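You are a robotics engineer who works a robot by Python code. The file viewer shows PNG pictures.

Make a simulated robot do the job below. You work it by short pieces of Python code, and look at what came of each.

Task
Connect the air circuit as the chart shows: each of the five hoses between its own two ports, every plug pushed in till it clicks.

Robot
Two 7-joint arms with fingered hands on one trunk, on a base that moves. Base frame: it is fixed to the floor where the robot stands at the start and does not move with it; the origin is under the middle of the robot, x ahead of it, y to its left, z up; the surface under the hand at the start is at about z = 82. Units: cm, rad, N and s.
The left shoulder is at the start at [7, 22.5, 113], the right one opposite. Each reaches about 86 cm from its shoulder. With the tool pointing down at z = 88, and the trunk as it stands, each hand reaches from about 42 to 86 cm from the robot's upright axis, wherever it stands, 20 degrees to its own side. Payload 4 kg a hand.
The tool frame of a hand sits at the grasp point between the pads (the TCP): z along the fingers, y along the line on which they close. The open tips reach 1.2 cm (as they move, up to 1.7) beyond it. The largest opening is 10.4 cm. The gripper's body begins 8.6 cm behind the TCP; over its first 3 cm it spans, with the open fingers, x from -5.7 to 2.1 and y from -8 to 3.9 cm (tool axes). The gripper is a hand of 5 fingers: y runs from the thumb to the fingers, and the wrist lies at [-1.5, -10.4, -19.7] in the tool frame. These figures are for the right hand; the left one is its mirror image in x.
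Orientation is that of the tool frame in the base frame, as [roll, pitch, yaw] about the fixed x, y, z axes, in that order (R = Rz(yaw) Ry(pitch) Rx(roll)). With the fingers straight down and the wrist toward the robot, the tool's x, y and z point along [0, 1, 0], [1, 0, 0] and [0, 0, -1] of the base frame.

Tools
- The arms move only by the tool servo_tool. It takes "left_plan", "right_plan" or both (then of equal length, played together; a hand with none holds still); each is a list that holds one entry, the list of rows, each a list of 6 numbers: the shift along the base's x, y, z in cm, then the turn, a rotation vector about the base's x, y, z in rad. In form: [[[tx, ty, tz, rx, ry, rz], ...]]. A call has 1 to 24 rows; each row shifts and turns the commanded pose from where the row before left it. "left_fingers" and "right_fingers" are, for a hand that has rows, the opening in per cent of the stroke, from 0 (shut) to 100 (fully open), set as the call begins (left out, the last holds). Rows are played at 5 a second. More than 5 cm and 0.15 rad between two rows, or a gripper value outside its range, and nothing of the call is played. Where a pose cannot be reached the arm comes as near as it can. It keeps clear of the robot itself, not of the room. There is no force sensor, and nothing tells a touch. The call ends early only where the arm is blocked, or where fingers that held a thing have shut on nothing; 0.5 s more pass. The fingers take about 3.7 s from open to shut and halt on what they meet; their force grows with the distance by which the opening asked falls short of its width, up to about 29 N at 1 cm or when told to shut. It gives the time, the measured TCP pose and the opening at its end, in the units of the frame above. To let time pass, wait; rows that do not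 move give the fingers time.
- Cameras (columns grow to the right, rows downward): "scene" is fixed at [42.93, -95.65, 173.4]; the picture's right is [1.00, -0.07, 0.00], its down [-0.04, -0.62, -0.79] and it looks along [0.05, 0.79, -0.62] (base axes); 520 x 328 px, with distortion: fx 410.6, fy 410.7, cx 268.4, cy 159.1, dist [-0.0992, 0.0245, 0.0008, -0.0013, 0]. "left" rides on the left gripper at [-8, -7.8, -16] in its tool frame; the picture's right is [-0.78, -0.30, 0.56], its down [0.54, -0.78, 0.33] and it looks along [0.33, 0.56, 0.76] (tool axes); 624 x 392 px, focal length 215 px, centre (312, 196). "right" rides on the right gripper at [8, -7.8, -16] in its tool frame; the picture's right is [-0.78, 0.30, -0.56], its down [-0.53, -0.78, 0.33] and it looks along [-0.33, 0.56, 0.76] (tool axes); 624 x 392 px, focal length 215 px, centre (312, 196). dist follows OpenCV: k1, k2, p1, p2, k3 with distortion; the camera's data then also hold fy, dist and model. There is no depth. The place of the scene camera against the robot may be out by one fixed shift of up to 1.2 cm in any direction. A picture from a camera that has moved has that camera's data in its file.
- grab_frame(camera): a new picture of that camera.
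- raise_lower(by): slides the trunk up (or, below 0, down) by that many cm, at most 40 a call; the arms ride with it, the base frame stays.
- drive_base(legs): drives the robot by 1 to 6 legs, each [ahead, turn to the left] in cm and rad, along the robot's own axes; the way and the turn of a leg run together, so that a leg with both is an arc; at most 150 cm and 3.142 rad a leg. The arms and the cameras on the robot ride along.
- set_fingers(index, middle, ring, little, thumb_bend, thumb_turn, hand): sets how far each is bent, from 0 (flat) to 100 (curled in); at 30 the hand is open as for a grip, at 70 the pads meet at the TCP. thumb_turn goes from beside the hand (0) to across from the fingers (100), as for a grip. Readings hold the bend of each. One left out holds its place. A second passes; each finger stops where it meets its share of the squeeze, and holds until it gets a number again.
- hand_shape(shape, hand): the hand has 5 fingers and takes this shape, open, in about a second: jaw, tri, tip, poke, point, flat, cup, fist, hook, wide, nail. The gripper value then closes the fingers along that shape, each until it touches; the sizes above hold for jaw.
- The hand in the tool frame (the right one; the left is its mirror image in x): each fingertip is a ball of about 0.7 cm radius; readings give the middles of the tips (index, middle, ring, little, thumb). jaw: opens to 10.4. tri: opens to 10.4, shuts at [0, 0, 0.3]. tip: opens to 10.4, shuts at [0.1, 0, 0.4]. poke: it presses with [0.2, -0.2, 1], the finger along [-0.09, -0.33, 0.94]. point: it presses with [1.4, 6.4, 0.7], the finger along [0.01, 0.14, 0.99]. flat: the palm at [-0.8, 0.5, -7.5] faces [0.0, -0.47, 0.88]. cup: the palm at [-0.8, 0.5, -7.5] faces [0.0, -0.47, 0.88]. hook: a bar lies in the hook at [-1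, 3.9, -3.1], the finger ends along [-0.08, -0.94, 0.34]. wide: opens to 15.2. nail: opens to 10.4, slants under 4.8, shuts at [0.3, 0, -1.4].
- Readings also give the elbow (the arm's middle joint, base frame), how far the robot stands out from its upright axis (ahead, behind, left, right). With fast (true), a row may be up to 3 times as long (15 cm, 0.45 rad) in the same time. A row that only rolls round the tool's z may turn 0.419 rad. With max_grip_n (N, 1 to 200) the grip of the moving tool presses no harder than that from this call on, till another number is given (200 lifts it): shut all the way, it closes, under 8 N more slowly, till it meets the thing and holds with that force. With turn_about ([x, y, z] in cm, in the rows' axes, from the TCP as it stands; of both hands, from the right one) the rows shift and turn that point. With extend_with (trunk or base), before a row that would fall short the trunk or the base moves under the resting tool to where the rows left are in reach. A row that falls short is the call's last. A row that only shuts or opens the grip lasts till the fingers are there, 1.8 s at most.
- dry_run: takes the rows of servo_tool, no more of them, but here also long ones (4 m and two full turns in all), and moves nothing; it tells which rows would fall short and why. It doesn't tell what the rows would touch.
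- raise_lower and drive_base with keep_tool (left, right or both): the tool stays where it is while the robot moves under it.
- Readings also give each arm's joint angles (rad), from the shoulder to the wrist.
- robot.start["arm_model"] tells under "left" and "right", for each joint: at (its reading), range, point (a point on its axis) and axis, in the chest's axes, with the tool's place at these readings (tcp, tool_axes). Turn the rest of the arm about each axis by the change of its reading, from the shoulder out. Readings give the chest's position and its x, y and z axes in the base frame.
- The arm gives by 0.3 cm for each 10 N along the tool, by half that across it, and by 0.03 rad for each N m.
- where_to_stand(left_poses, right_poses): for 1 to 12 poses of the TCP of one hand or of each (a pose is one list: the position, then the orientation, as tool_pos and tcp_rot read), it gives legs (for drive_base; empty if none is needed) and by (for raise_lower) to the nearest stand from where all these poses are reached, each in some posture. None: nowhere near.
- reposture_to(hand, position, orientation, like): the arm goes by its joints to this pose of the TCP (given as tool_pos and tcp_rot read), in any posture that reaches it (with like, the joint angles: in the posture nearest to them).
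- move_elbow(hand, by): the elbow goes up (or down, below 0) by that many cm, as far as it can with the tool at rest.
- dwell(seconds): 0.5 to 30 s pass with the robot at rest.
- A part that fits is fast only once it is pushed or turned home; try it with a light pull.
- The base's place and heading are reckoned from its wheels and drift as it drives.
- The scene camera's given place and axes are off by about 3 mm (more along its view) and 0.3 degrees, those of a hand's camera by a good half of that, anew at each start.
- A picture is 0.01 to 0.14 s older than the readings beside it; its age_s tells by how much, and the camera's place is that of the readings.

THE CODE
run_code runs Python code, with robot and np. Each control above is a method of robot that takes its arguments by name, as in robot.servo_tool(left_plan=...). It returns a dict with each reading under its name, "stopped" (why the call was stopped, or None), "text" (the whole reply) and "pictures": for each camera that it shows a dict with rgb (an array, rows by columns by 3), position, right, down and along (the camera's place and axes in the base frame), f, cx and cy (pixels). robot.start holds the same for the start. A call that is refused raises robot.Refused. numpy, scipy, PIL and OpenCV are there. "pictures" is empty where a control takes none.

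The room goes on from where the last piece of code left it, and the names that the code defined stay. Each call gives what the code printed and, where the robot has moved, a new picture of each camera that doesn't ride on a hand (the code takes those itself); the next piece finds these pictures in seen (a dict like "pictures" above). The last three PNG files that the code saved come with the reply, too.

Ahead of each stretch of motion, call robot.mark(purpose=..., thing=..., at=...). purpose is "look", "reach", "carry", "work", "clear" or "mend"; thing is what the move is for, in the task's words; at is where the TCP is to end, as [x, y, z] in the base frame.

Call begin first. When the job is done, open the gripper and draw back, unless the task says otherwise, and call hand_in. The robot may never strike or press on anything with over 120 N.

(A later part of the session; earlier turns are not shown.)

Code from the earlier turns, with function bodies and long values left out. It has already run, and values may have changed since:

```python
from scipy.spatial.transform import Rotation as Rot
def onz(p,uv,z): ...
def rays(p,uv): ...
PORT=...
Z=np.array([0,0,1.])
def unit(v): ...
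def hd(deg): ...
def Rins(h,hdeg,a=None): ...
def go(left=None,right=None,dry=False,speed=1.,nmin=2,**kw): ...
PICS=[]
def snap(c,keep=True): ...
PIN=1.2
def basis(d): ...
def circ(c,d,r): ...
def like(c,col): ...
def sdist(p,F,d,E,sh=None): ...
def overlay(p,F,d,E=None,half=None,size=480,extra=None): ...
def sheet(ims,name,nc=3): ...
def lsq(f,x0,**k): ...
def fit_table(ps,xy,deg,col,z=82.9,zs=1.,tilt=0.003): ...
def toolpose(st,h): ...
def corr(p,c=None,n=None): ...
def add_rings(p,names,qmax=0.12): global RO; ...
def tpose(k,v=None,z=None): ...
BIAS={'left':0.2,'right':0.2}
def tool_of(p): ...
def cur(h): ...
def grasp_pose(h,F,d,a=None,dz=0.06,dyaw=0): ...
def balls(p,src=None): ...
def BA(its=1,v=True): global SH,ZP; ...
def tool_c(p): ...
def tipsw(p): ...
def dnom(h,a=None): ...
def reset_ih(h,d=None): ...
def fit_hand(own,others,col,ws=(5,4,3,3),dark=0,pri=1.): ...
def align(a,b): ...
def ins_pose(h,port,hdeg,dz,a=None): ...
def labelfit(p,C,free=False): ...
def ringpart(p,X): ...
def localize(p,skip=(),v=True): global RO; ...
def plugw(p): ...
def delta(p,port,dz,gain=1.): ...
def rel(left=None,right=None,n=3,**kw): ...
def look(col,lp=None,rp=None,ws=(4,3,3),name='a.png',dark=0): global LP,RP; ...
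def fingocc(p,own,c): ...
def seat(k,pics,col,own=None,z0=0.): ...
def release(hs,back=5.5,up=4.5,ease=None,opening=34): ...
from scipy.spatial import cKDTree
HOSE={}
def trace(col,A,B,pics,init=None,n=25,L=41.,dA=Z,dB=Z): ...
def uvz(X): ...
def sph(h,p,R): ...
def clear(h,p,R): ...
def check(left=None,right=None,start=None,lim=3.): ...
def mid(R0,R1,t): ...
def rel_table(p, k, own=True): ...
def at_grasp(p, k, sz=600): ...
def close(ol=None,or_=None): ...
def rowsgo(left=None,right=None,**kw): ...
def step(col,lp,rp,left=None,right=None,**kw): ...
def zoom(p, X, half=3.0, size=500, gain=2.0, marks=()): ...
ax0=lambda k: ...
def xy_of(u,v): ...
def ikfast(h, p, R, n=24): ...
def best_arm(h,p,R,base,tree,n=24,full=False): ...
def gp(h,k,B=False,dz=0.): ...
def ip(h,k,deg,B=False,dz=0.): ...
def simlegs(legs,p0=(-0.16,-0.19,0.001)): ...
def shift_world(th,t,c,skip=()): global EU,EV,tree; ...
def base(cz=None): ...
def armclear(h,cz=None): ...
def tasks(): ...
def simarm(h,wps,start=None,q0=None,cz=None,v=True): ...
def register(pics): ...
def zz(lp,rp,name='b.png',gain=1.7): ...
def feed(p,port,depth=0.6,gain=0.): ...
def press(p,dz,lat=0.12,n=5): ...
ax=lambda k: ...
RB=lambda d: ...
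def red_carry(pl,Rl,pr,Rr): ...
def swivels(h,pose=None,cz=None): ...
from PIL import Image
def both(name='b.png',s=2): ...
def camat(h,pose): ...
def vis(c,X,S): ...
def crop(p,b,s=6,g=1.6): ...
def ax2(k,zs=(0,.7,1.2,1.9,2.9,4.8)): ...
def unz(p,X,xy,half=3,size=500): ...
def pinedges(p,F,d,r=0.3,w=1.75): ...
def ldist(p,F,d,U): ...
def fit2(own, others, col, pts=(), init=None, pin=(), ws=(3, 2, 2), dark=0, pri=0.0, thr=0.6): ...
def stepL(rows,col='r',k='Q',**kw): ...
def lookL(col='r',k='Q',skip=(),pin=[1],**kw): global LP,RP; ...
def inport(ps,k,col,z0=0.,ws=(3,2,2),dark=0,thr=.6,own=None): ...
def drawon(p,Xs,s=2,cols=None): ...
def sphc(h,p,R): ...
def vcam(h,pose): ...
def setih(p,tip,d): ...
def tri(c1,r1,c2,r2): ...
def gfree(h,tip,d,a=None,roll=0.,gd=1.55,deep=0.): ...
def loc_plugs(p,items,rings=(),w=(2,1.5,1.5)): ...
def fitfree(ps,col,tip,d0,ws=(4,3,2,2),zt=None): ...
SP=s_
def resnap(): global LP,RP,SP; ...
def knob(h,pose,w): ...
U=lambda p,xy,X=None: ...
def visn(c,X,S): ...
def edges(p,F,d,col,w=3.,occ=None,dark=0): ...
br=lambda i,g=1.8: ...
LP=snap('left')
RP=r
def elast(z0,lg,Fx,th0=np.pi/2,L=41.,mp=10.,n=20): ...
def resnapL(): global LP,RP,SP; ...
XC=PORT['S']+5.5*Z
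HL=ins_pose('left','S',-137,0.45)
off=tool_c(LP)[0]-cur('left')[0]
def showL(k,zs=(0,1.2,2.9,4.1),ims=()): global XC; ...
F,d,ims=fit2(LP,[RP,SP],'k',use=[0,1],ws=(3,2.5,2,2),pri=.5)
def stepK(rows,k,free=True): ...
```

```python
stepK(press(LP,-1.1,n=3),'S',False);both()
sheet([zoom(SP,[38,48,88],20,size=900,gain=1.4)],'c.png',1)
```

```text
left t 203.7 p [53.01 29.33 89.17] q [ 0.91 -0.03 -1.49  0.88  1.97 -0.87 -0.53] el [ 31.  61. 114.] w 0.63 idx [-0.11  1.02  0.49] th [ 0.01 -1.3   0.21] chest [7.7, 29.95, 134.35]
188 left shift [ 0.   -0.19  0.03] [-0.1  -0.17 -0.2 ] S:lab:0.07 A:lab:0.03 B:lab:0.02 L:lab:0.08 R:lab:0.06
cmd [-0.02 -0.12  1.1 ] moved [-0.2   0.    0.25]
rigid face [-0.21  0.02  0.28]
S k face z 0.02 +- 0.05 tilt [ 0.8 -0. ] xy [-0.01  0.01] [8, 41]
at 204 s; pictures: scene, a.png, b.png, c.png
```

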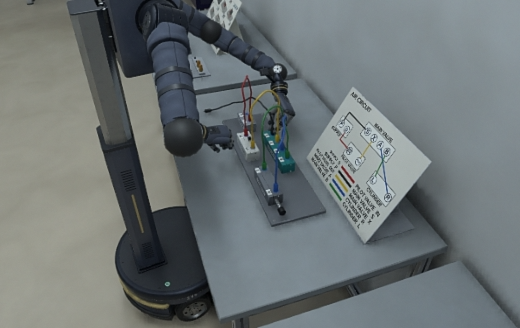

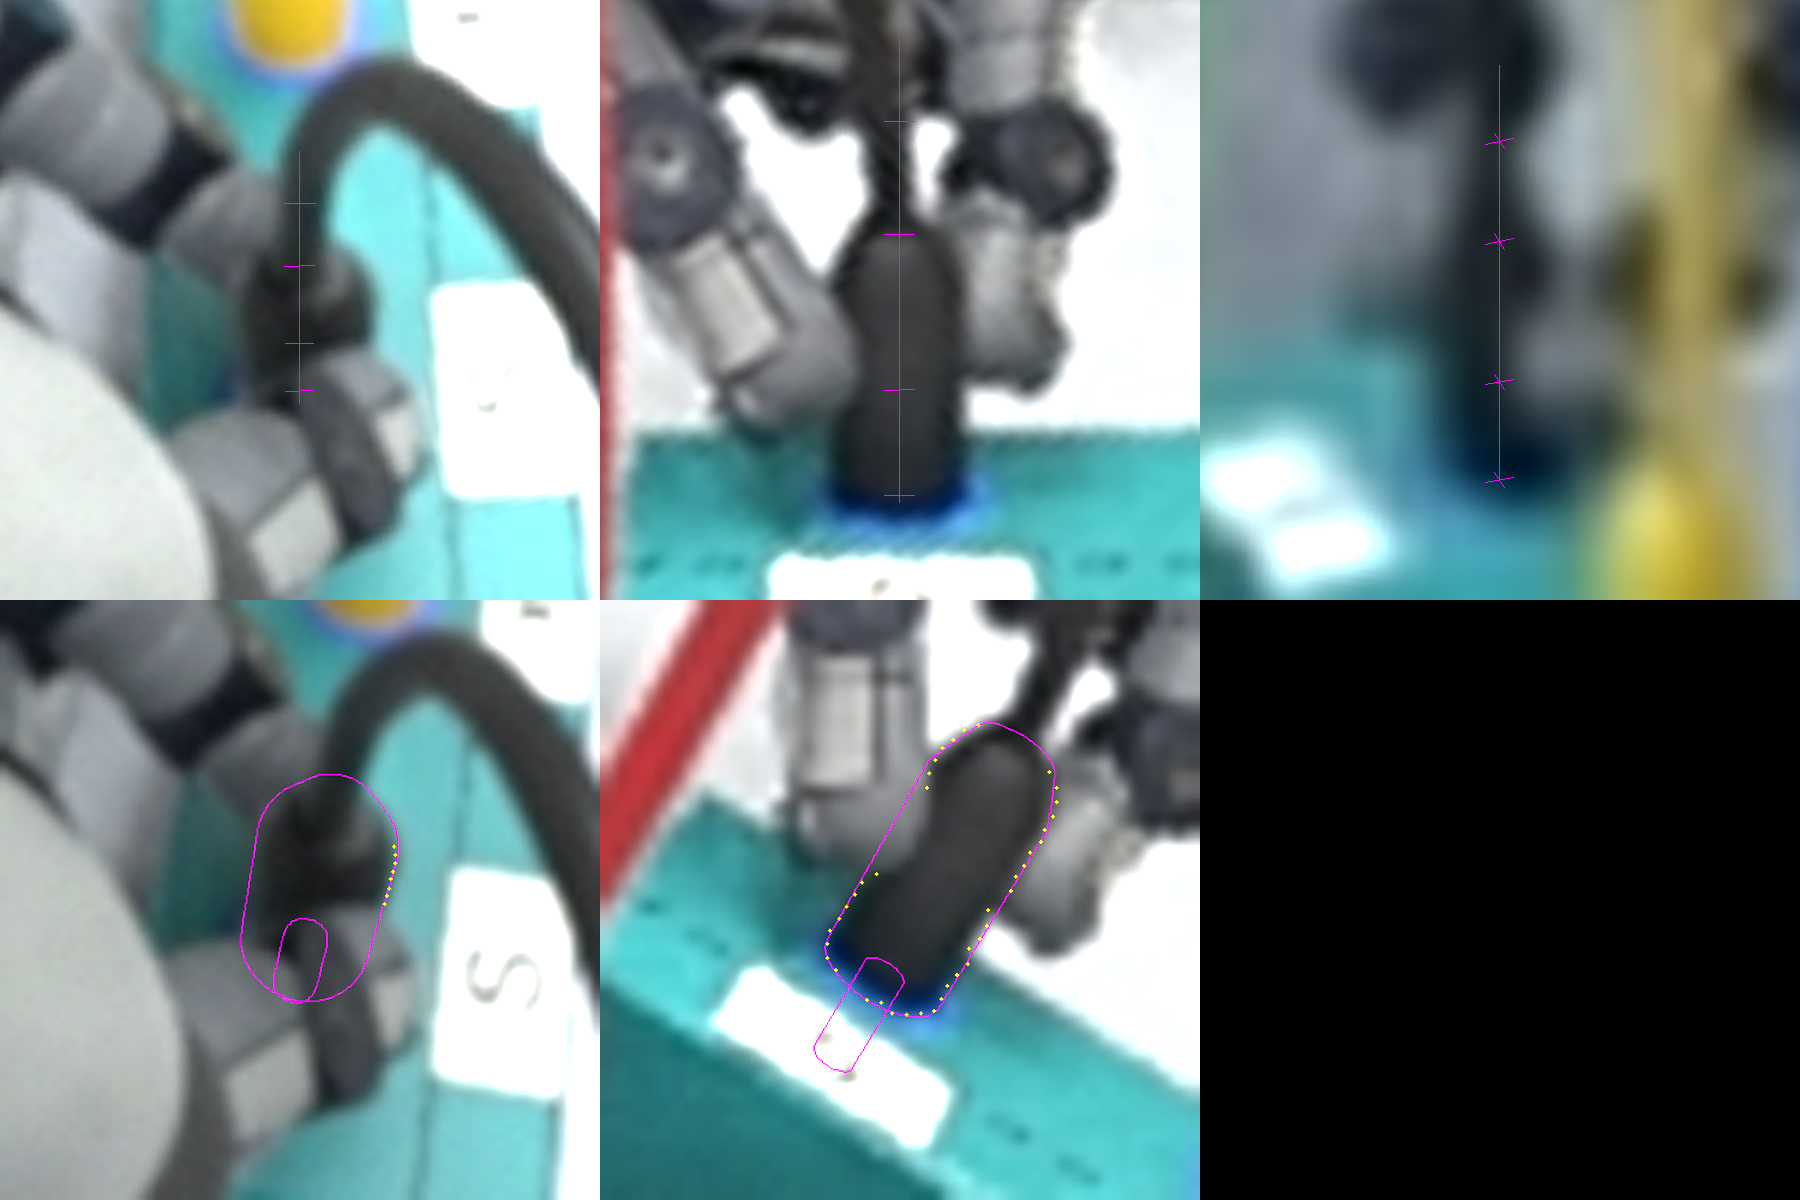

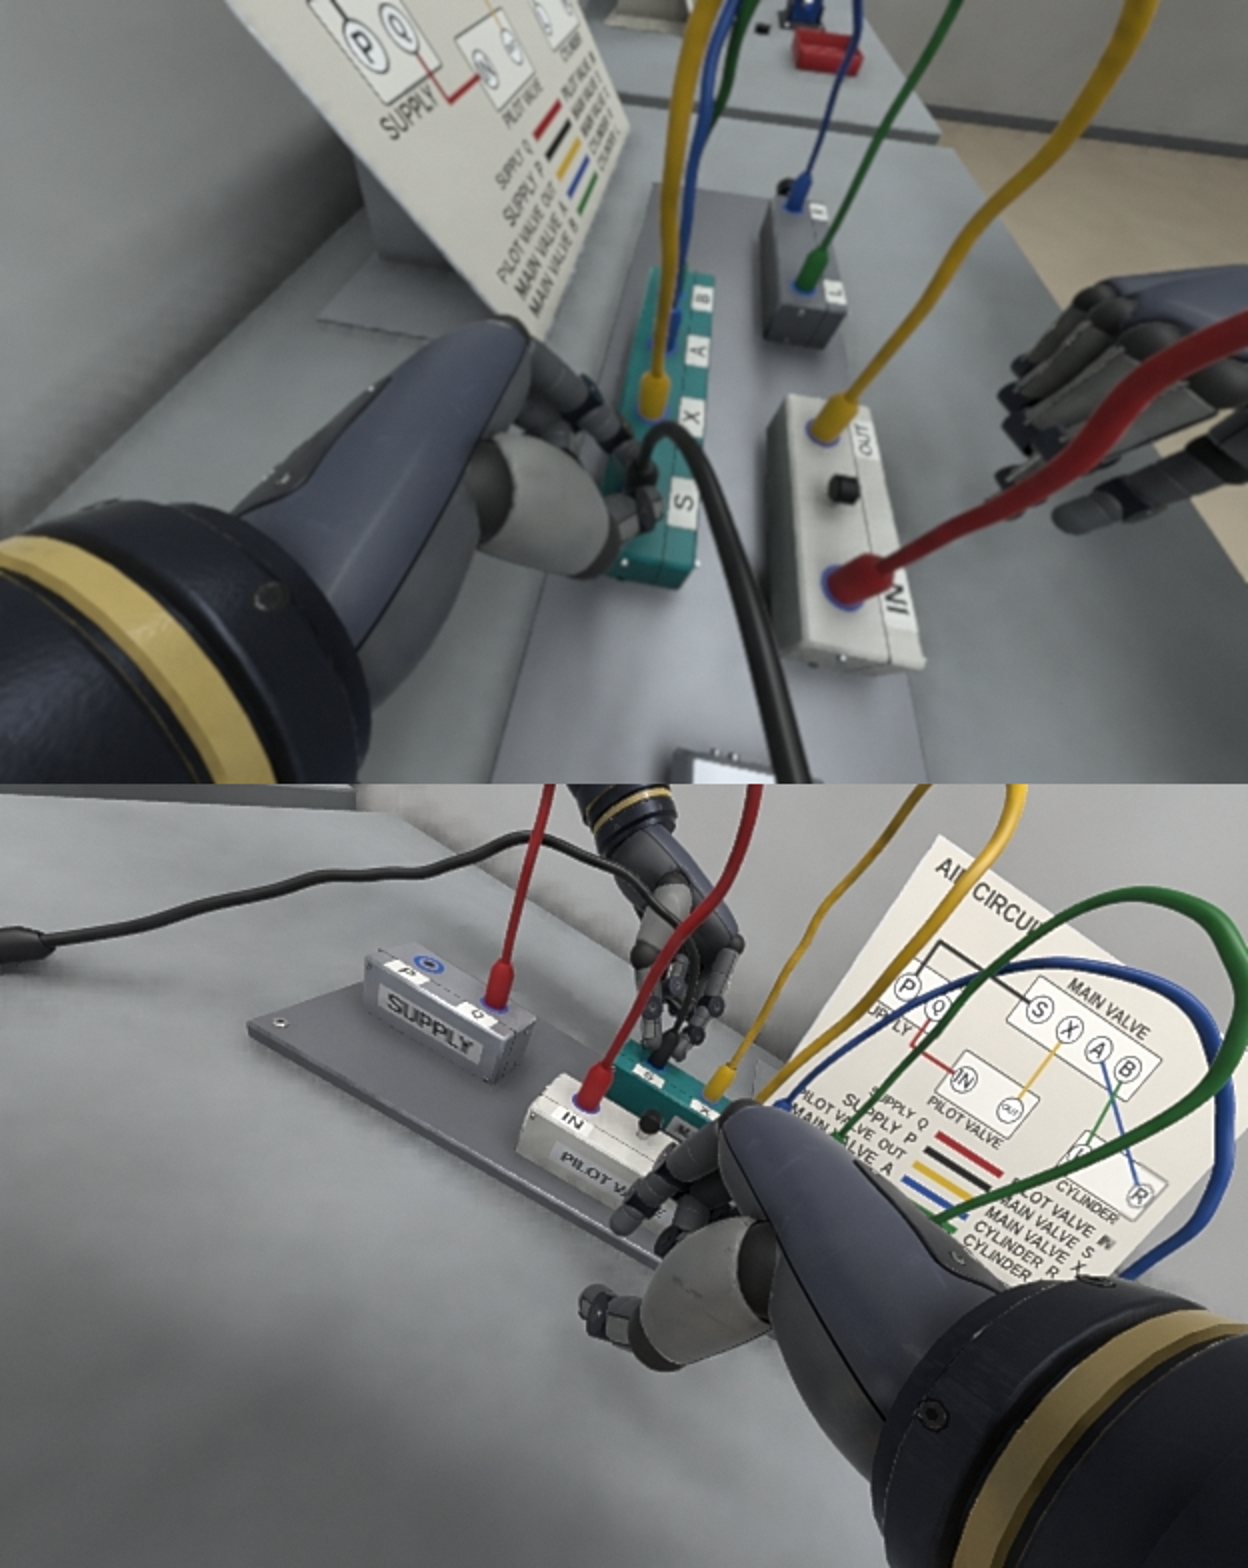

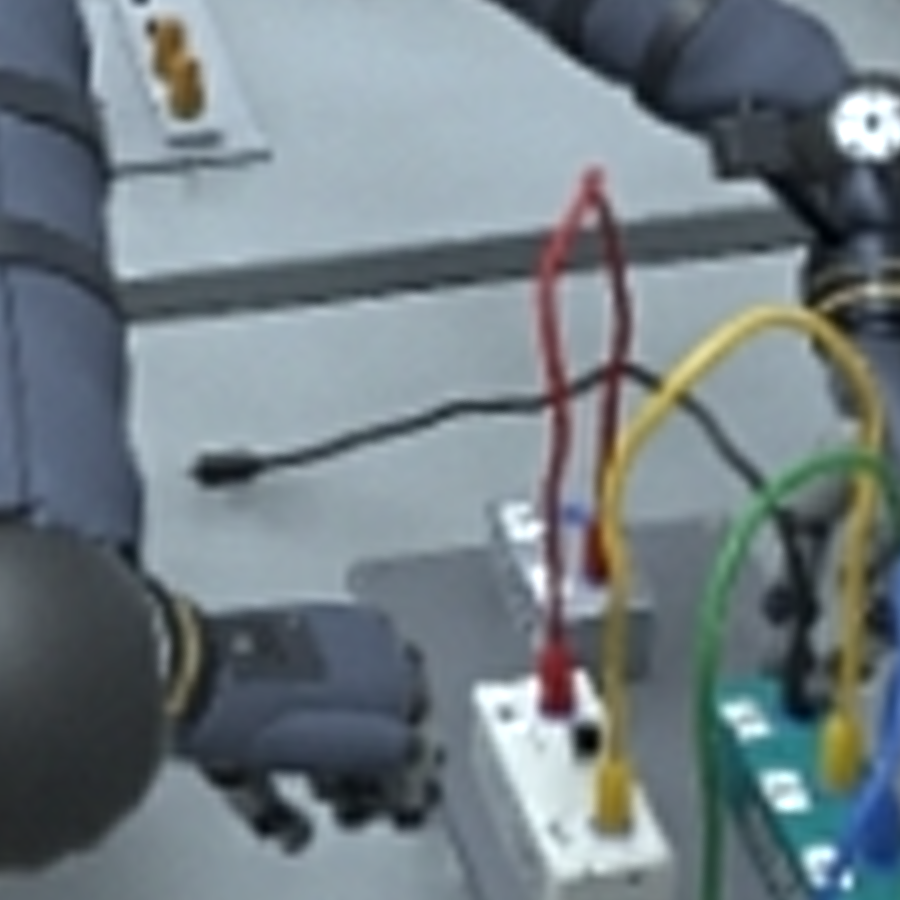

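```python
qs,qr=corr(SP),corr(RP)
us=unz(SP,[38,48,88],[[195,469],[228,468],[260,465],[320,452],[380,431],[455,408],[530,405],[575,388],[620,368],[665,385],[710,430],[755,478],[790,525]],20,900)
ur=np.array([[-30,944],[0,943],[52,942],[130,926],[200,905],[310,879],[420,872],[470,852],[525,835],[570,848],[620,868],[660,910],[688,950],[695,985]],float);ur=(ur-[0,784])/2-.25
t=np.linspace(0,len(ur)-1,600);ur=np.c_[np.interp(t,np.arange(len(ur)),ur[:,0]),np.interp(t,np.arange(len(ur)),ur[:,1])];rr=rays(qr,ur);XK=[]
for u in us:
    rs=rays(qs,[u])[0];T=[tri(qs['position'],rs,qr['position'],r) for r in rr];j=int(np.argmin([t[1] for t in T]));print(ur[j].round(0),T[j][0].round(1),round(T[j][1],2));XK.append(T[j][0])
XK=np.array(XK)
```

```text
[36. 77.] [27.3 42.1 90.3] 0.0
[39. 76.] [28.3 45.8 88.2] 0.0
[329.  61.] [ 31.8  24.8 101. ] 0.0
[319.  51.] [ 34.   26.5 100.6] 0.0
[124.  54.] [35.  46.7 89.7] 0.0
[227.  37.] [38.6 37.6 96.2] 0.0
[291.  34.] [41.8 33.7 98.7] 0.0
[233.  34.] [43.5 41.9 94.8] 0.0
[262.  25.] [45.4 40.1 96.8] 0.05
[288.  33.] [47.2 37.9 97.3] 0.0
[319.  51.] [49.  34.3 97.3] 0.01
[335.  70.] [50.7 32.3 96.4] 0.01
[344.  86.] [52.1 30.6 95.2] 0.02
at 204 s; pictures: none, as the robot has not moved
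```

```python
def T2(a,b): return tri(qs['position'],rays(qs,unz(SP,[38,48,88],[a],20,900))[0],qr['position'],rays(qr,[(np.array(b,float)-[0,784])/2-.25])[0])
KP=[]
for a,b in [((260,465),(54,942)),((380,431),(200,905)),((455,408),(310,879)),((530,405),(420,872)),((620,368),(525,835))]: print(T2(a,b));KP.append(T2(a,b)[0])
print(onz(qs,us[0],82.8))
d0=unit(onz(qs,us[0],82.8)-KP[0]);KD=60
t1,d1,ims=fitfree([RP,SP],'k',KP[0]+4.1*d0,d0,ws=(5,4,3,2));sheet([br(i,1.5) for i in ims],'a.png',2)
```

```text
(array([29.01, 53.05, 83.75]), np.float64(0.31640467345373213))
(array([34.71, 51.4 , 86.68]), np.float64(0.3358184648558767))
(array([38.28, 47.37, 90.36]), np.float64(0.2659039820617815))
(array([41.64, 43.14, 93.11]), np.float64(0.15356866277895703))
(array([45.39, 40.02, 96.84]), np.float64(0.04662385807562651))
[25.82 54.44 82.8 ]
tip [25.34 54.05 82.59] mid [27.44 52.74 83.67] hd 148.0 pitch -23.5 [0.23 0.4  0.26 0.2  0.04] [(44, np.float64(0.19)), (16, np.float64(0.46))]
at 204 s; pictures: a.png
```

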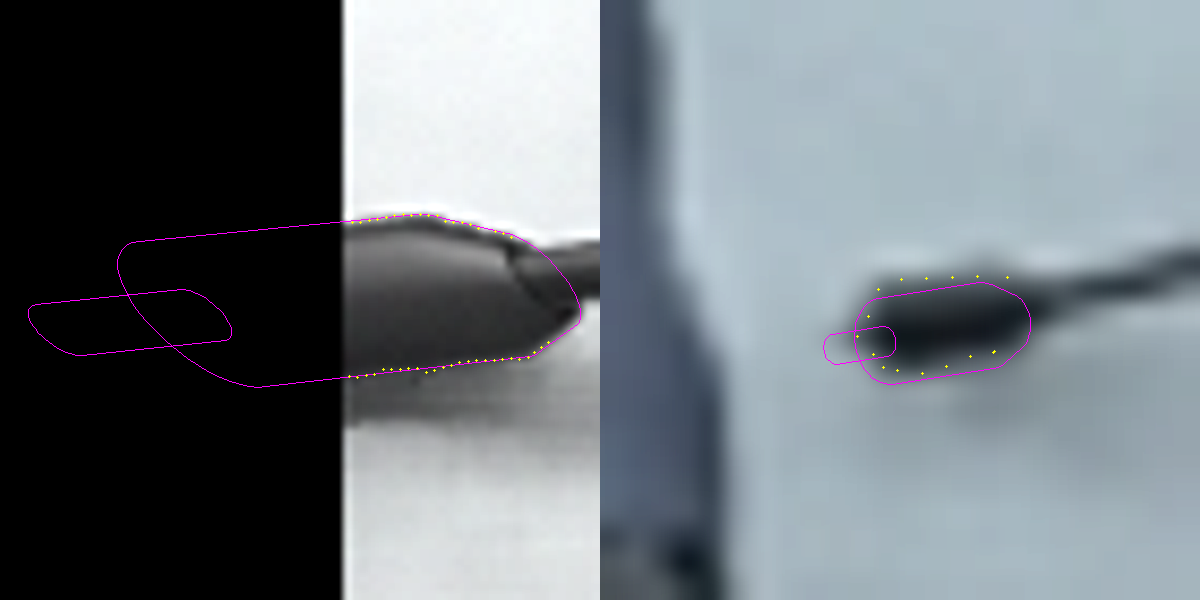

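```python
tk=np.array([25.3,54.3,82.4]);dk=unit(hd(156)-np.tan(np.radians(21))*Z)
ini=np.array([PORT['S']+3*Z,[52.6,29.3,93],XK[-1],XK[-2],XK[-3],XK[-4]]+KP[::-1]);l=np.r_[0,np.cumsum(np.linalg.norm(np.diff(ini,axis=0),axis=1))];print(l[-1])
HOSE['k']=np.c_[[np.interp(np.linspace(0,l[-1],25),l,ini[:,i]) for i in range(3)]].T
HOSE['r']=trace('r',PORT['Q']+3*Z,PORT['IN']+3*Z,[LP,RP,SP],init=HOSE['r'],L=40.5);tree=cKDTree(np.concatenate(list(HOSE.values())))
p,R=cur('left');b=unit(np.r_[-R[:2,2],0]);S0=(p+3.5*b+3.8*Z,R);check([S0],None,lim=4)
for a,roll in [(46,0),(46,10),(46,-10),(40,0)]:
    G=gfree('left',tk,dk,np.radians(a),roll,deep=.1);Hh=(G[0]-5.5*unit(G[1][:,2]-.5*G[1][:,0]),G[1])
    W=[(np.array([54,43,96.]),mid(R,G[1],.12)),(np.array([45,54,96.]),mid(R,G[1],.45)),(np.array([34,56,93.]),mid(R,G[1],.85)),Hh]
    print('--',a,roll,Hh[0].round(1),camat('left',G).round(0),np.degrees(Rot.from_matrix(G[1]@R.T).magnitude()).round(0));check(W+[G],None,start={'left':S0},lim=4.5);q=simarm('left',[S0]+W+[G])
    for h in [-55,-72]:
        I=(PORT['P']+1.7*Z,Rins('left',h,np.radians(a+3)));W2=[(G[0]+[1.5,-.5,5],mid(G[1],I[1],.1)),(np.array([35,49,94.]),mid(G[1],I[1],.55)),(I[0]+4.5*Z,I[1]),I]
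        print('   h',h,camat('left',I).round(0));check(W2,None,start={'left':G},lim=3.5);simarm('left',W2,start=G,q0=q)
```

```text
42.84161926383109
r len 40.5 res 0.14 [[44.8, 38.7, 90.3], [44.8, 38.5, 93.6], [43.7, 38.0, 96.8], [42.6, 37.6, 99.9], [42.7, 37.1, 103.3], [43.4, 35.6, 106.2], [43.4, 32.7, 107.7], [42.8, 29.7, 106.6], [42.7, 28.3, 103.6], [43.4, 28.5, 100.4], [44.0, 29.1, 97.0], [43.7, 29.1, 93.6], [43.1, 28.8, 90.3]]
clear: left box 0.7 ttip @0.00; left hose y 2.1 itip @0.00; left hose k 1.2 itip @0.00
-- 46 0 [27.7 53.2 89.1] [37. 40. 95.] 124.0
clear: left table 0.4 itip @1.00; left hose r 1.9 cam @0.92; left hose k 1.4 itip @1.00
left arm-hose 13.0 @1.00 el [ 27.  69. 115.] | end el [ 27.  69. 115.] q [ 0.96  0.24 -2.09  1.82  0.79 -1.95  2.51] | min elbow z 114 margin 0.04 err 0.000
   h -55 [ 34.  43. 106.]
clear: left table 0.4 itip @0.00; left box 0.6 ttip @1.00; left hose r 2.2 cam @0.06; left hose k -0.1 dip3 @0.98
left arm-hose 13.0 @0.00 el [ 27.  69. 115.] | end el [ 21.  76. 116.] q [ 0.95  0.53 -2.07  1.98 -0.35 -1.12  2.71] | min elbow z 115 margin 0.05 err 0.000
   h -72 [ 35.  45. 106.]
clear: left table 0.4 itip @0.00; left box 0.6 ttip @1.00; left hose r 2.3 cam @0.06; left hose k -0.2 tmp @1.00
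left arm-hose 13.0 @0.00 el [ 27.  69. 115.] | end el [ 18.  79. 117.] q [ 0.93  0.65 -1.95  1.94 -0.34 -0.7   2.46] | min elbow z 115 margin 0.05 err 0.000
-- 46 10 [28.1 54.1 89. ] [37. 42. 96.] 117.0
clear: left table -0.0 itip @1.00; left hose r 2.6 cam @0.96; left hose k 1.3 itip @1.00
left arm-hose 13.5 @0.00 el [ 30.  61. 114.] | end el [ 25.  72. 116.] q [ 0.98  0.33 -2.04  1.88  0.78 -1.83  2.35] | min elbow z 114 margin 0.13 err 0.000
   h -55 [ 34.  43. 106.]
clear: left table -0.0 itip @0.00; left box 0.6 ttip @1.00; left hose r 2.6 cam @0.04; left hose k -0.1 dip3 @0.98
left arm-hose 13.6 @0.00 el [ 25.  72. 116.] | end el [ 21.  76. 117.] q [ 0.95  0.53 -2.08  1.98 -0.35 -1.12  2.72] | min elbow z 116 margin 0.16 err 0.000
   h -72 [ 35.  45. 106.]
clear: left table -0.0 itip @0.00; left box 0.6 ttip @1.00; left hose r 2.6 cam @0.04; left hose k -0.2 tmp @1.00
left arm-hose 13.6 @0.00 el [ 25.  72. 116.] | end el [ 18.  79. 117.] q [ 0.93  0.65 -1.96  1.94 -0.34 -0.7   2.47] | min elbow z 116 margin 0.17 err 0.000
-- 46 -10 [27.3 52.4 89. ] [38. 39. 93.] 132.0
clear: left table 0.0 ttip @1.00; left hose r 1.3 cam @0.88; left hose k 1.4 itip @1.00
left arm-hose 13.0 @1.00 el [ 30.  65. 116.] | end el [ 30.  65. 116.] q [ 1.01  0.09 -2.23  1.73  0.94 -1.98  2.73] | min elbow z 114 margin 0.02 err 0.000
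   h -55 [ 34.  43. 106.]
clear: left table 0.0 ttip @0.00; left box 0.6 ttip @1.00; left hose r 2.0 cam @0.08; left hose k -0.1 dip3 @0.98
left arm-hose 13.0 @0.00 el [ 30.  65. 116.] | end el [ 21.  76. 117.] q [ 0.96  0.53 -2.08  1.98 -0.35 -1.12  2.72] | min elbow z 116 margin 0.02 err 0.000
   h -72 [ 35.  45. 106.]
clear: left table 0.0 ttip @0.00; left box 0.6 ttip @1.00; left hose r 2.2 cam @0.08; left hose k -0.2 tmp @1.00
left arm-hose 13.0 @0.00 el [ 30.  65. 116.] | end el [ 18.  79. 117.] q [ 0.93  0.65 -1.96  1.94 -0.34 -0.7   2.47] | min elbow z 116 margin 0.02 err 0.000
-- 40 0 [27.1 53.5 89.1] [36. 41. 96.] 123.0
clear: left table 0.4 itip @1.00; left hose r 3.7 cam @0.98; left hose k 1.4 itip @1.00
left arm-hose 13.5 @0.00 el [ 30.  61. 114.] | end el [ 25.  70. 114.] q [ 0.91  0.31 -2.05  1.89  0.65 -1.96  2.54] | min elbow z 114 margin 0.03 err 0.000
   h -55 [ 33.  44. 106.]
clear: left table 0.4 itip @0.00; left box 0.6 ttip @1.00; left hose r 3.4 ttip @1.00; left hose k -0.1 dip3 @0.98
left arm-hose 15.0 @0.00 el [ 25.  70. 114.] | end el [ 18.  77. 115.] q [ 0.86  0.59 -2.    1.95 -0.5  -1.02  2.79] | min elbow z 114 margin 0.04 err 0.000
   h -72 [ 34.  47. 106.]
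clear: left table 0.4 itip @0.00; left box 0.6 ttip @1.00; left hose k -0.3 tmp @1.00
left arm-hose 15.0 @0.00 el [ 25.  70. 114.] | end el [ 15.  79. 116.] q [ 0.81  0.7  -1.84  1.9  -0.47 -0.57  2.54] | min elbow z 114 margin 0.04 err 0.000
at 204 s; pictures: none, as the robot has not moved
```

```python
G=gfree('left',tk,dk,np.radians(44),6,deep=.1);Hh=(G[0]-5.5*unit(G[1][:,2]+.65*G[1][:,0]),G[1]);print(Hh[0],G[0])
Hh=(G[0]-5.5*unit(G[1][:,2]-.65*G[1][:,0]),G[1]);print(Hh[0])
for cz in (134.4,139):
    print(cz,[(round(float(m),2),e.round(0).tolist(),round(float(q[5]),2)) for m,q,e in swivels('left',G,cz)])
W=[(np.array([54,44,95.5]),mid(R,G[1],.12)),(np.array([44,55.5,95.]),mid(R,G[1],.42)),(np.array([32,57,92.5]),mid(R,G[1],.82)),Hh]
check(W+[G],None,start={'left':S0},lim=5);q=simarm('left',[S0]+W+[G]);go([S0]+W+[G],None,dry=True)
```

```text
[32.04 51.46 86.69] [27.81 53.2  83.62]
[27.18 54.1  89.01]
134.4 [(0.18, [-1.0, 50.0, 102.0], -1.83), (0.08, [1.0, 54.0, 102.0], -1.93), (0.0, [21.0, 71.0, 111.0], -2.0), (0.09, [24.0, 71.0, 114.0], -1.92), (0.19, [27.0, 71.0, 117.0], -1.82), (0.3, [30.0, 69.0, 120.0], -1.71), (0.18, [33.0, 67.0, 122.0], -1.59), (0.06, [35.0, 64.0, 125.0], -1.46)]
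139 [(0.31, [-1.0, 49.0, 107.0], -1.7), (0.21, [1.0, 53.0, 106.0], -1.79), (0.14, [2.0, 57.0, 106.0], -1.87), (0.08, [4.0, 60.0, 107.0], -1.93), (0.04, [7.0, 63.0, 108.0], -1.97), (0.02, [10.0, 66.0, 109.0], -1.99), (0.03, [13.0, 68.0, 110.0], -1.98), (0.05, [16.0, 69.0, 112.0], -1.95), (0.1, [19.0, 70.0, 114.0], -1.9), (0.17, [23.0, 70.0, 116.0], -1.84), (0.25, [26.0, 69.0, 119.0], -1.75), (0.29, [29.0, 68.0, 121.0], -1.66), (0.16, [31.0, 66.0, 124.0], -1.55), (0.04, [34.0, 64.0, 126.0], -1.43)]
clear: left table 0.1 itip @1.00; left box 4.7 ttip @0.00; left hose r 3.1 cam @0.98; left hose k 1.4 itip @1.00
left arm-hose 13.5 @0.00 el [ 30.  61. 114.] | end el [ 24.  71. 114.] q [ 0.89  0.35 -1.97  1.88  0.67 -1.93  2.37] | min elbow z 114 margin 0.05 err 0.000
22 every row is in reach
left fingertips at the last pose, as now bent (base frame): [[28.3, 53.9, 83.4], [29.5, 52.7, 89.6], [28.3, 53.2, 90.9], [27.4, 53.6, 91.9], [27.2, 51.9, 83.8]]
at 204 s; pictures: scene
```

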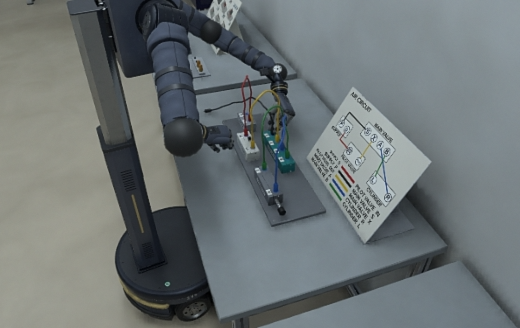

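```python
robot.mark(purpose='clear',thing='black plug in main valve S',at=[float(x) for x in S0[0]])
release(['left'],back=3.5,up=4,ease={'left':-0.25},opening=30)
robot.mark(purpose='reach',thing='black hose, second plug',at=[float(x) for x in G[0]])
go(W,None,speed=0.9)
resnapL();both()
i0=inport([RP],'S','k')
t1,d1,ims=fitfree([LP,RP],'k',tk,dk,ws=(8,6,4,3,2),zt=82.35);sheet([br(i,1.7) for i in ims]+[br(i0[0].resize((600,600)))],'a.png',3)
```

```text
left t 205.8 p [55.64 31.54 93.23] q [ 0.99 -0.02 -1.44  0.87  1.98 -0.95 -0.5 ] el [ 32.  62. 116.] w 3.03 idx [-0.04  2.24  0.4 ] th [ 0.04 -2.28  0.29] chest [7.67, 29.96, 134.37]
left err [0.02 0.37 0.1 ] [0.002, -0.007, -0.0]
left t 210.6 p [27.2  54.47 89.11] q [ 1.06  0.36 -2.04  2.07  0.84 -1.96  2.51] el [ 27.  73. 118.] w 3.03 idx [-0.04  2.24  0.4 ] th [ 0.04 -2.28  0.29] chest [7.69, 30.06, 134.26]
191 no landmarks
S k face z 0.01 +- 0.07 tilt [ 0.2 -1.6] xy [-0.    0.01] [49]
tip [25.35 54.87 82.04] mid [27.53 53.7  83.11] hd 151.8 pitch -23.4 [0.03 0.03 0.04 0.02 0.01] [(55, np.float64(0.16)), (41, np.float64(0.2))]
at 211 s; pictures: scene, b.png, a.png
```

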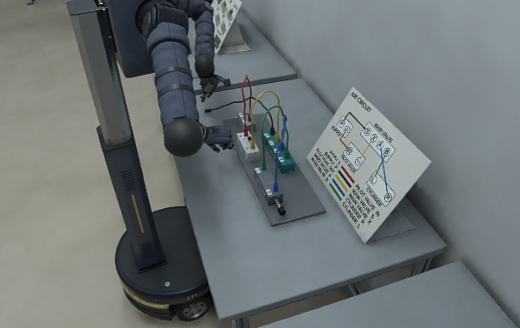

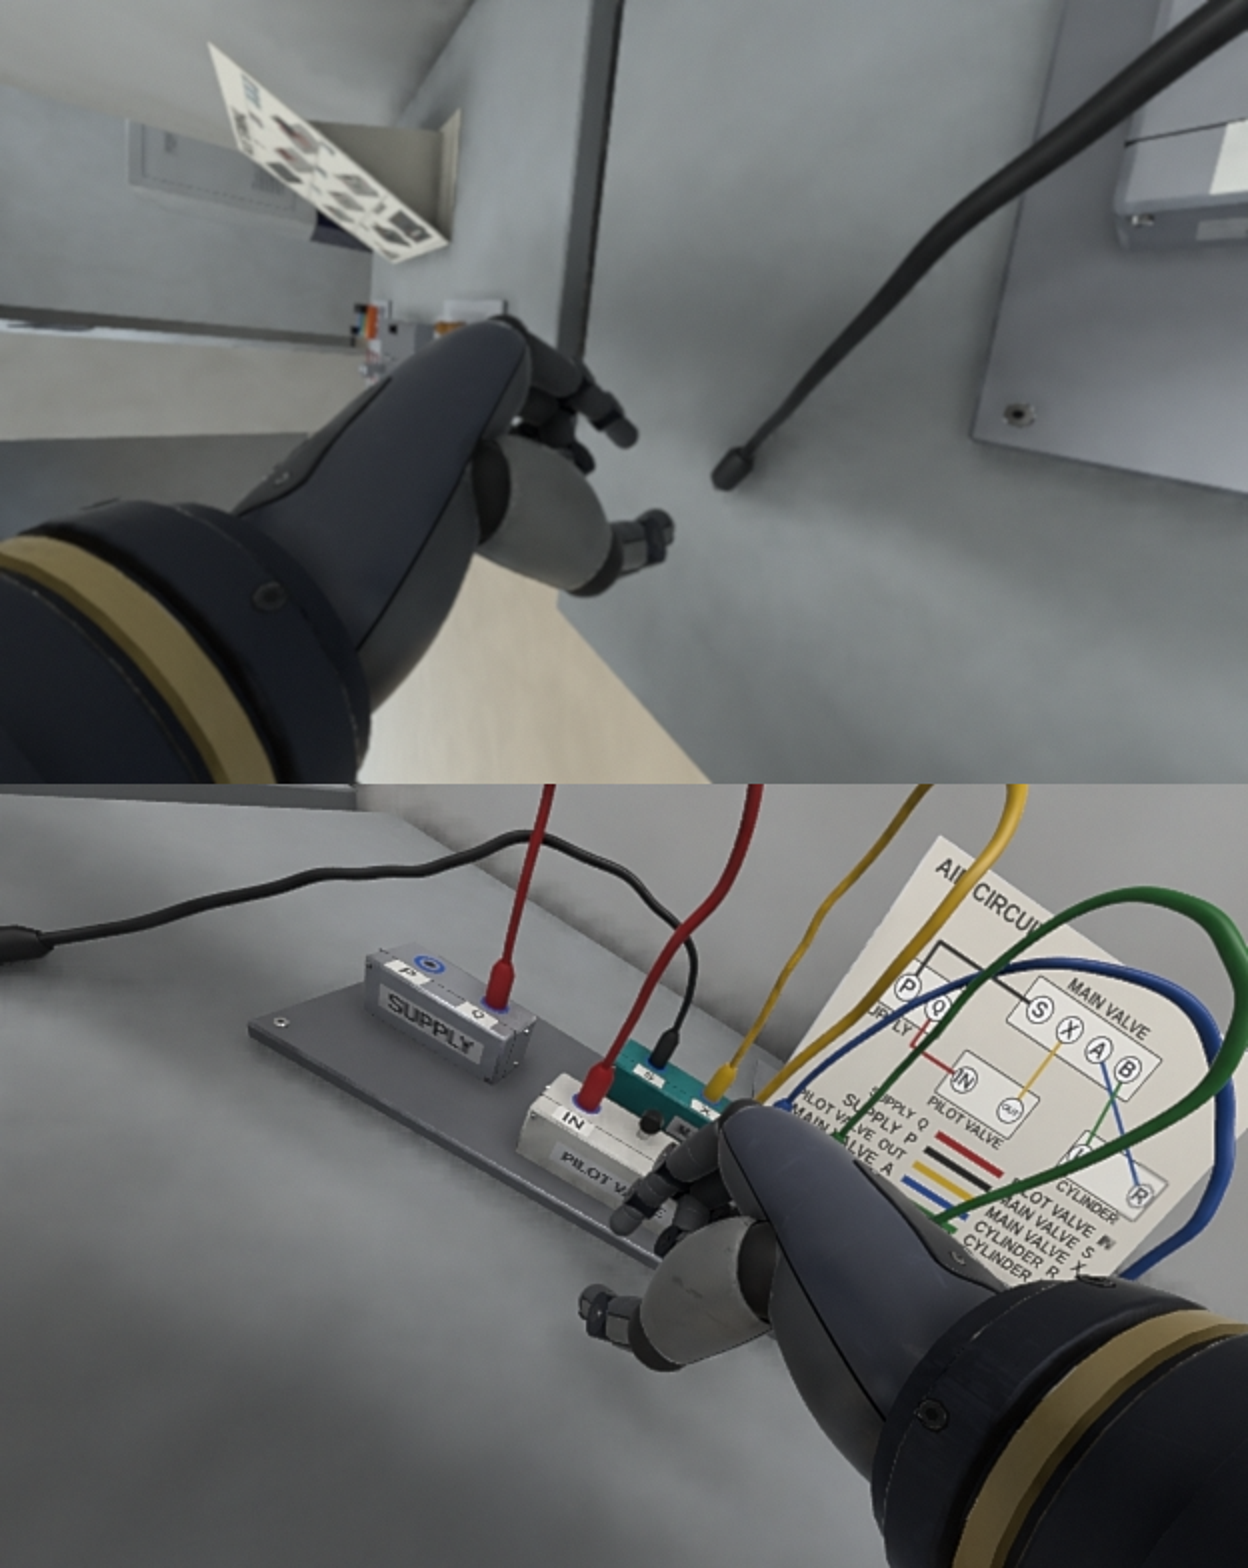

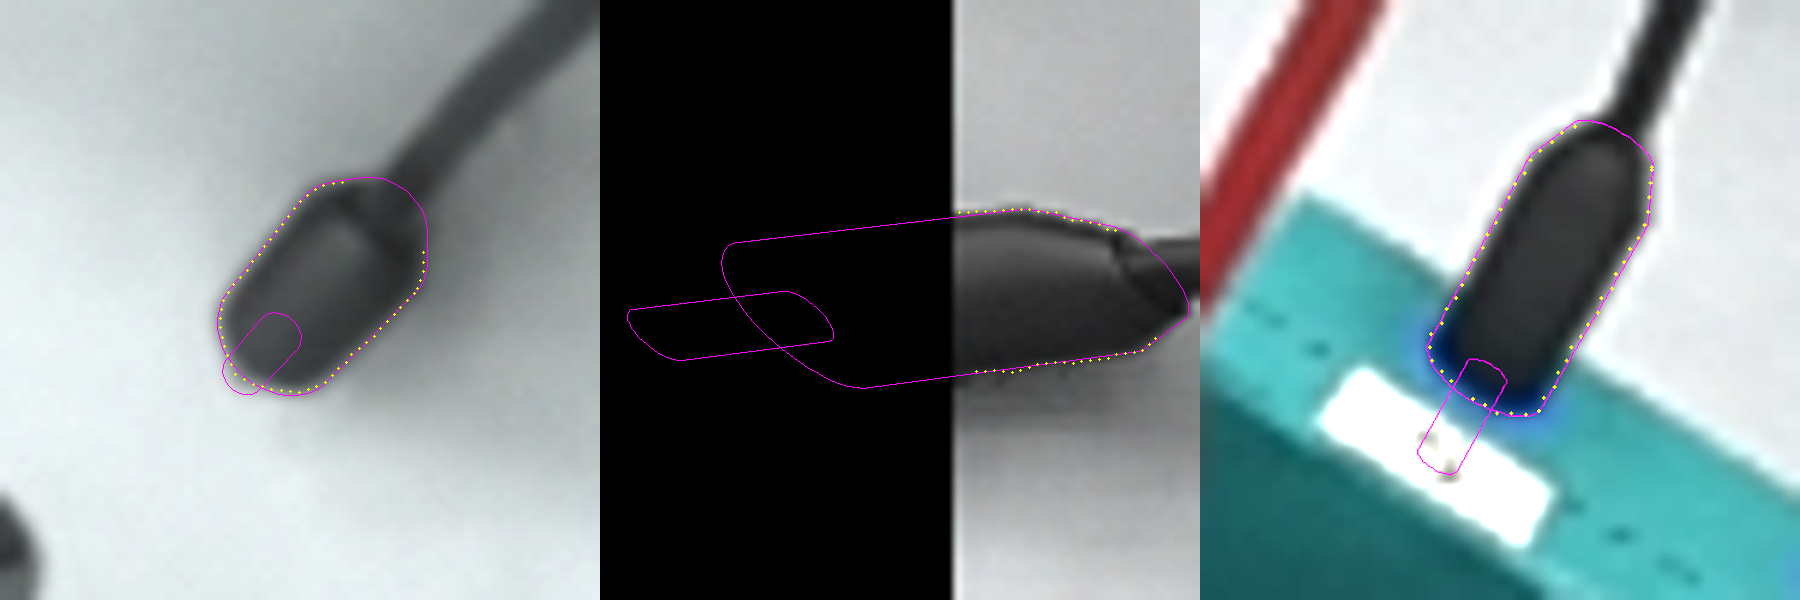

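```python
def fitrest(p,tip,deg,pit=-21.,ws=(4,3,2,2)):
    q=corr(p)
    def par(x):
        d=unit(hd(x[2])+np.tan(np.radians(x[3]))*Z);zf=max(82.04+.72*np.cos(np.radians(x[3])),82.34-.9*d[2]);return np.array([x[0],x[1],zf]),d
    x=np.array([*(tip[:2]-1.1*hd(deg)[:2]),deg,pit])
    for w in ws:
        E=edges(q,*par(x),'k',w);s=lsq(lambda x:np.r_[(sdist(q,*par(x),E)-BIAS[p['cam']])/.7,(x[3]-pit)/2.,(x[2]-deg)/10],x,loss='soft_l1');x=s.x
    F,d=par(x);print('tip',F+PIN*d,'mid',F-1.5*d,x[2:],np.sqrt(np.diag(np.linalg.inv(s.jac.T@s.jac))),len(E),sdist(q,F,d,E).mean().round(2),sdist(q,F,d,E).std().round(2));return F+PIN*d,d,overlay(q,F,d,E,size=600)
t2,d2,im=fitrest(LP,t1,152);fitrest(RP,t1,152);fitrest(SP,t1,152,ws=(2,1.5))
G=gfree('left',t2,d2,np.radians(45),3,gd=1.6,deep=.12);print(G[0]);check([G],None,lim=5);simarm('left',[G]);go([G],None,dry=True);sheet([br(im)],'a.png',1)
```

```text
tip [25.47 54.77 82.22] mid [27.63 53.58 83.32] [151.31 -24.04] [0.05 0.04 1.25 1.95] 55 -0.19 0.15
tip [25.13 54.36 82.26] mid [27.44 53.4  83.27] [157.51 -22.09] [0.09 0.1  5.37 2.19] 41 -0.02 0.27
tip [25.3  55.06 82.28] mid [27.51 53.83 83.25] [150.99 -21.03] [0.17 0.22 8.44 1.94] 16 -0.08 0.15
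[27.87 53.46 83.58]
clear: left table 0.2 itip @1.00; left hose r 3.8 cam @0.38; left hose k 1.5 itip @0.98
left arm-hose 15.4 @1.00 el [ 24.  71. 114.] | end el [ 24.  71. 114.] q [ 0.92  0.33 -2.04  1.91  0.61 -1.93  2.4 ] | min elbow z 114 margin 0.05 err 0.000
3 every row is in reach
left fingertips at the last pose, as now bent (base frame): [[28.8, 55.2, 83.0], [28.6, 52.6, 88.2], [27.4, 53.0, 89.6], [26.6, 53.3, 90.6], [26.6, 51.2, 83.3]]
at 211 s; pictures: scene, a.png
```

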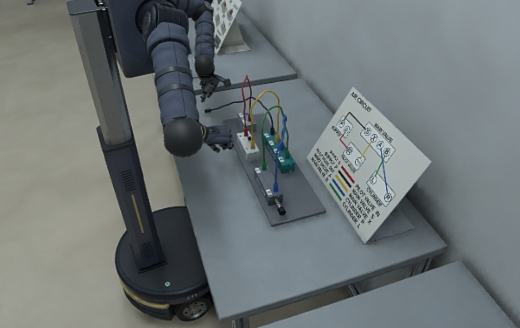

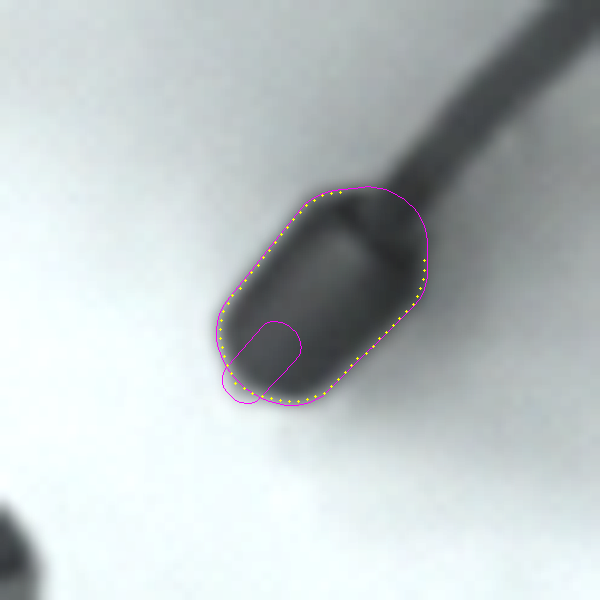

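```python
t2=np.array([25.38,54.78,82.23]);d2=unit(hd(151.5)-np.tan(np.radians(23))*Z)
G=gfree('left',t2,d2,np.radians(45),3,gd=1.6,deep=.12)
go([G],None,nmin=6);resnapL()
t3,d3,im=fitrest(LP,t2,151.5,-22.5);t,R=tool_c(LP);F=t3-PIN*d3;print('plug grip pt in tool',R.T@(F-1.6*d3-t),'d',R.T@d3,tipsw(LP))
sheet([br(overlay(corr(p),F,d3,None,extra=[circ(q,unit(q-p['position']),.7) for q in tipsw(LP)],size=600,half=hf)) for p,hf in [(LP,45),(RP,50),(SP,16)]],'a.png',3)
```

```text
left err [ 0.1  -0.15  0.03] [-0.006, 0.004, -0.0]
left t 212.1 p [27.91 53.32 83.57] q [ 1.02  0.25 -2.17  1.89  0.75 -1.85  2.51] el [ 28.  70. 116.] w 3.03 idx [-0.04  2.24  0.4 ] th [ 0.04 -2.28  0.29] chest [7.66, 30.03, 134.57]
194 no landmarks
tip [25.39 54.67 82.21] mid [27.52 53.47 83.34] [150.65 -24.74] [0.04 0.04 1.65 1.44] 45 -0.26 0.2
plug grip pt in tool [ 0.22 -0.05  0.3 ] d [0.69 0.02 0.73] (array([28.91, 55.3 , 83.06]), array([26.65, 51.4 , 83.45]))
at 212 s; pictures: scene, a.png
```

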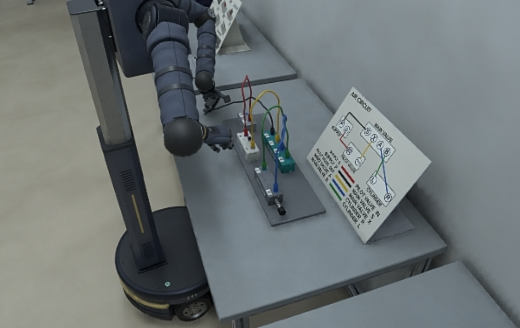

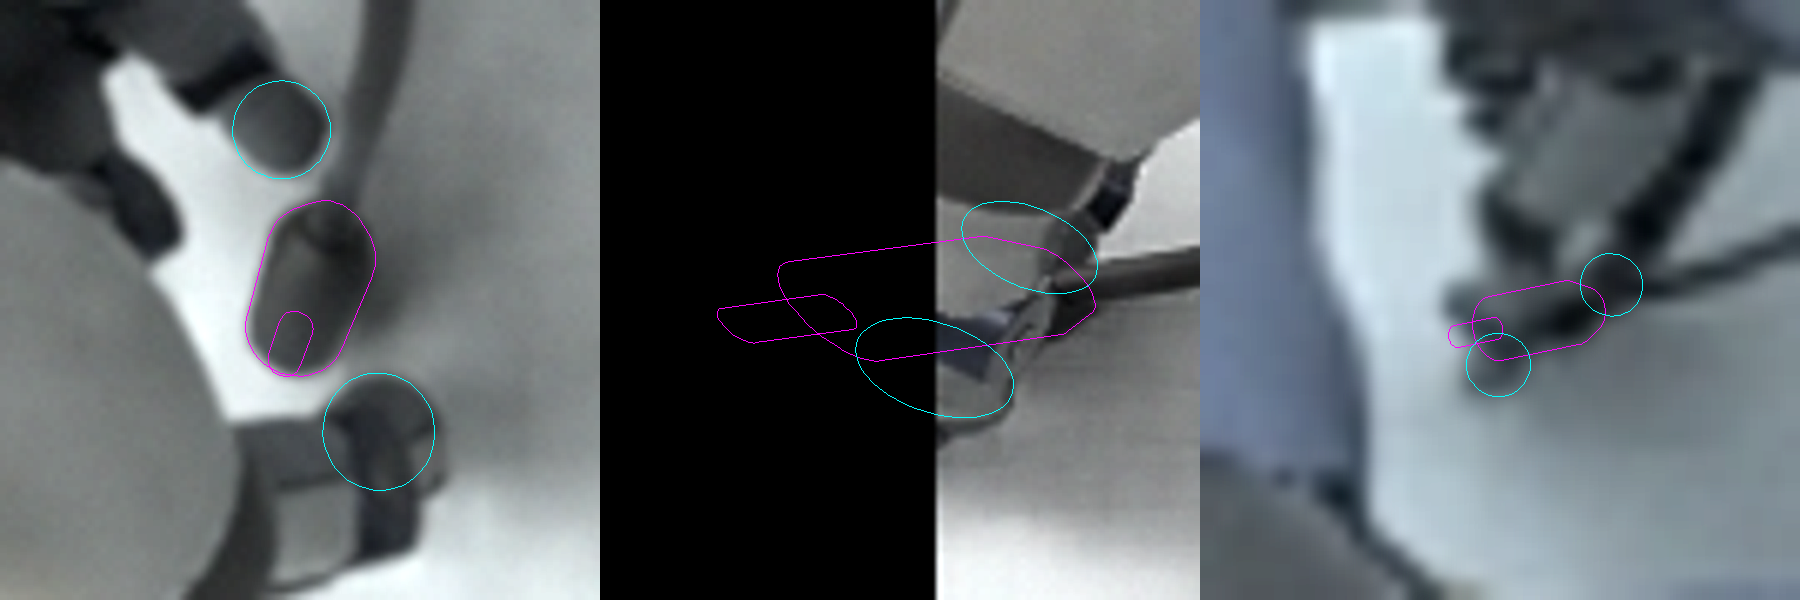

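```python
close(R@np.array([0.08,0,0.]),None);reset_ih('left',np.array([np.cos(np.radians(46)),0,np.sin(np.radians(46))]));resnapL();F,d=plugw(LP)
sheet([br(overlay(corr(p),F,d,None,extra=[circ(q,unit(q-p['position']),.7) for q in tipsw(LP)],size=600,half=hf)) for p,hf in [(LP,45),(RP,50),(SP,16)]],'a.png',3)
XKh=HOSE.pop('k');tree=cKDTree(np.concatenate(list(HOSE.values())))
pg,Rg=cur('left');I=(PORT['P']+1.8*Z,Rins('left',-62,np.radians(48)));W2=[(pg+[1.5,-.5,5],mid(Rg,I[1],.15)),(np.array([35.5,49.5,94.]),mid(Rg,I[1],.62)),(I[0]+[-.2,.3,4.2],I[1])]
check(W2,None,lim=5);simarm('left',W2+[I]);go(W2+[I],None,dry=True)
```

```text
left t 214.3 p [27.71 53.24 83.53] q [ 1.01  0.25 -2.17  1.89  0.75 -1.85  2.51] el [ 28.  70. 116.] w 0.77 idx [-0.1   0.86  0.44] th [ 0.07 -1.31  0.2 ] chest [7.67, 30.04, 134.57]
197 no landmarks
clear: left table 0.1 itip @0.00; left box 4.9 itip @0.98; left hose r 4.1 cam @0.04
left arm-hose 15.0 @0.00 el [ 27.  70. 117.] | end el [ 22.  77. 119.] q [ 1.06  0.53 -2.18  1.96 -0.4  -0.98  2.79] | min elbow z 117 margin 0.16 err 0.000
12 every row is in reach
left fingertips at the last pose, as now bent (base frame): [[44.3, 43.6, 88.8], [41.0, 47.2, 92.8], [40.0, 48.6, 92.1], [39.3, 49.7, 91.8], [42.3, 42.8, 88.8]]
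at 214 s; pictures: scene, a.png
```

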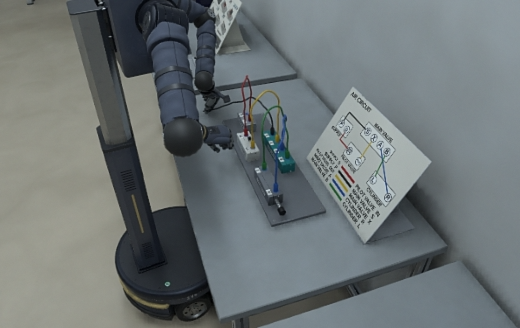

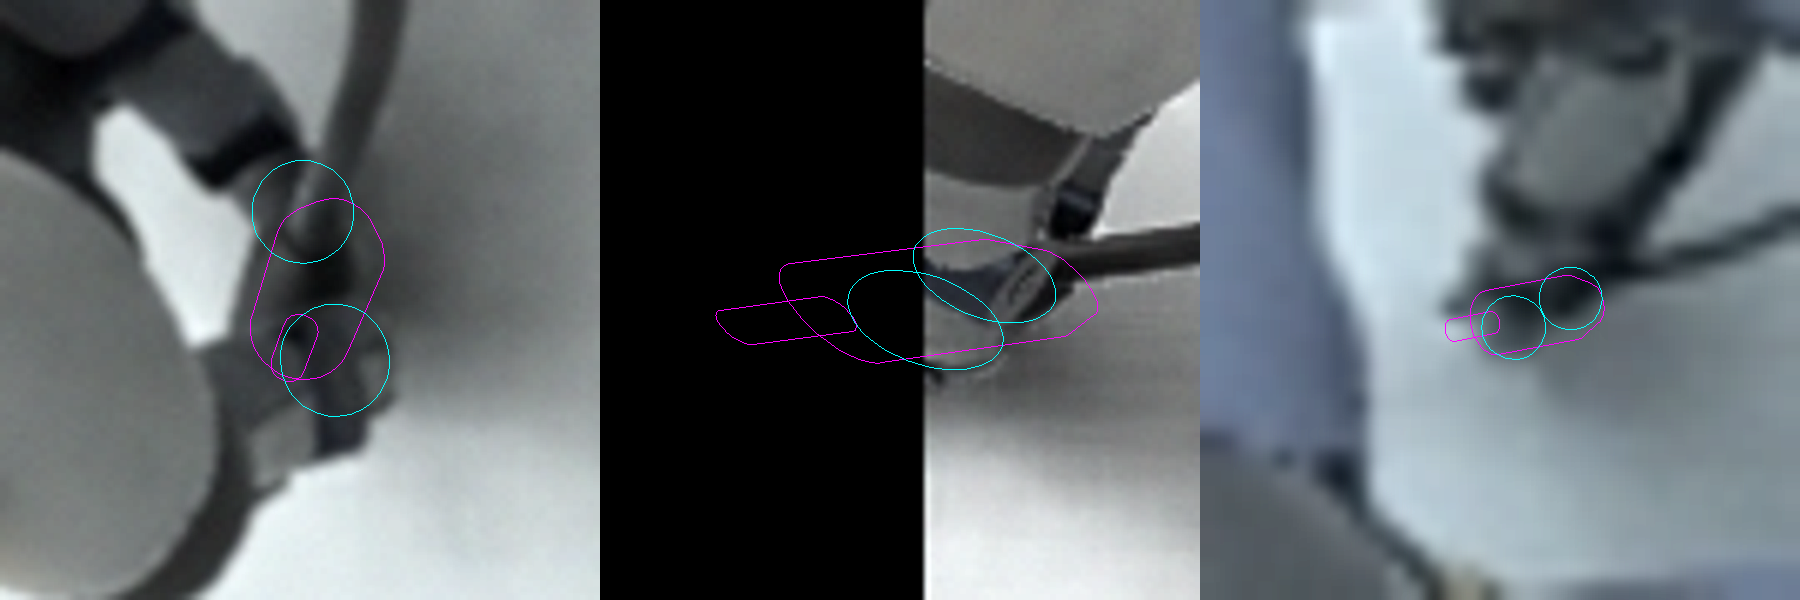

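```python
l=snap('left');im=Image.new('RGB',(1800,600))
for i,p in enumerate([PICS[174] if PICS[174]['cam']=='left' else PICS[176],LP,l]): im.paste(crop(p,(270,185,370,285),g=2.4),(600*i,0))
im.save('a.png')
```

```text
at 214 s; pictures: a.png
```

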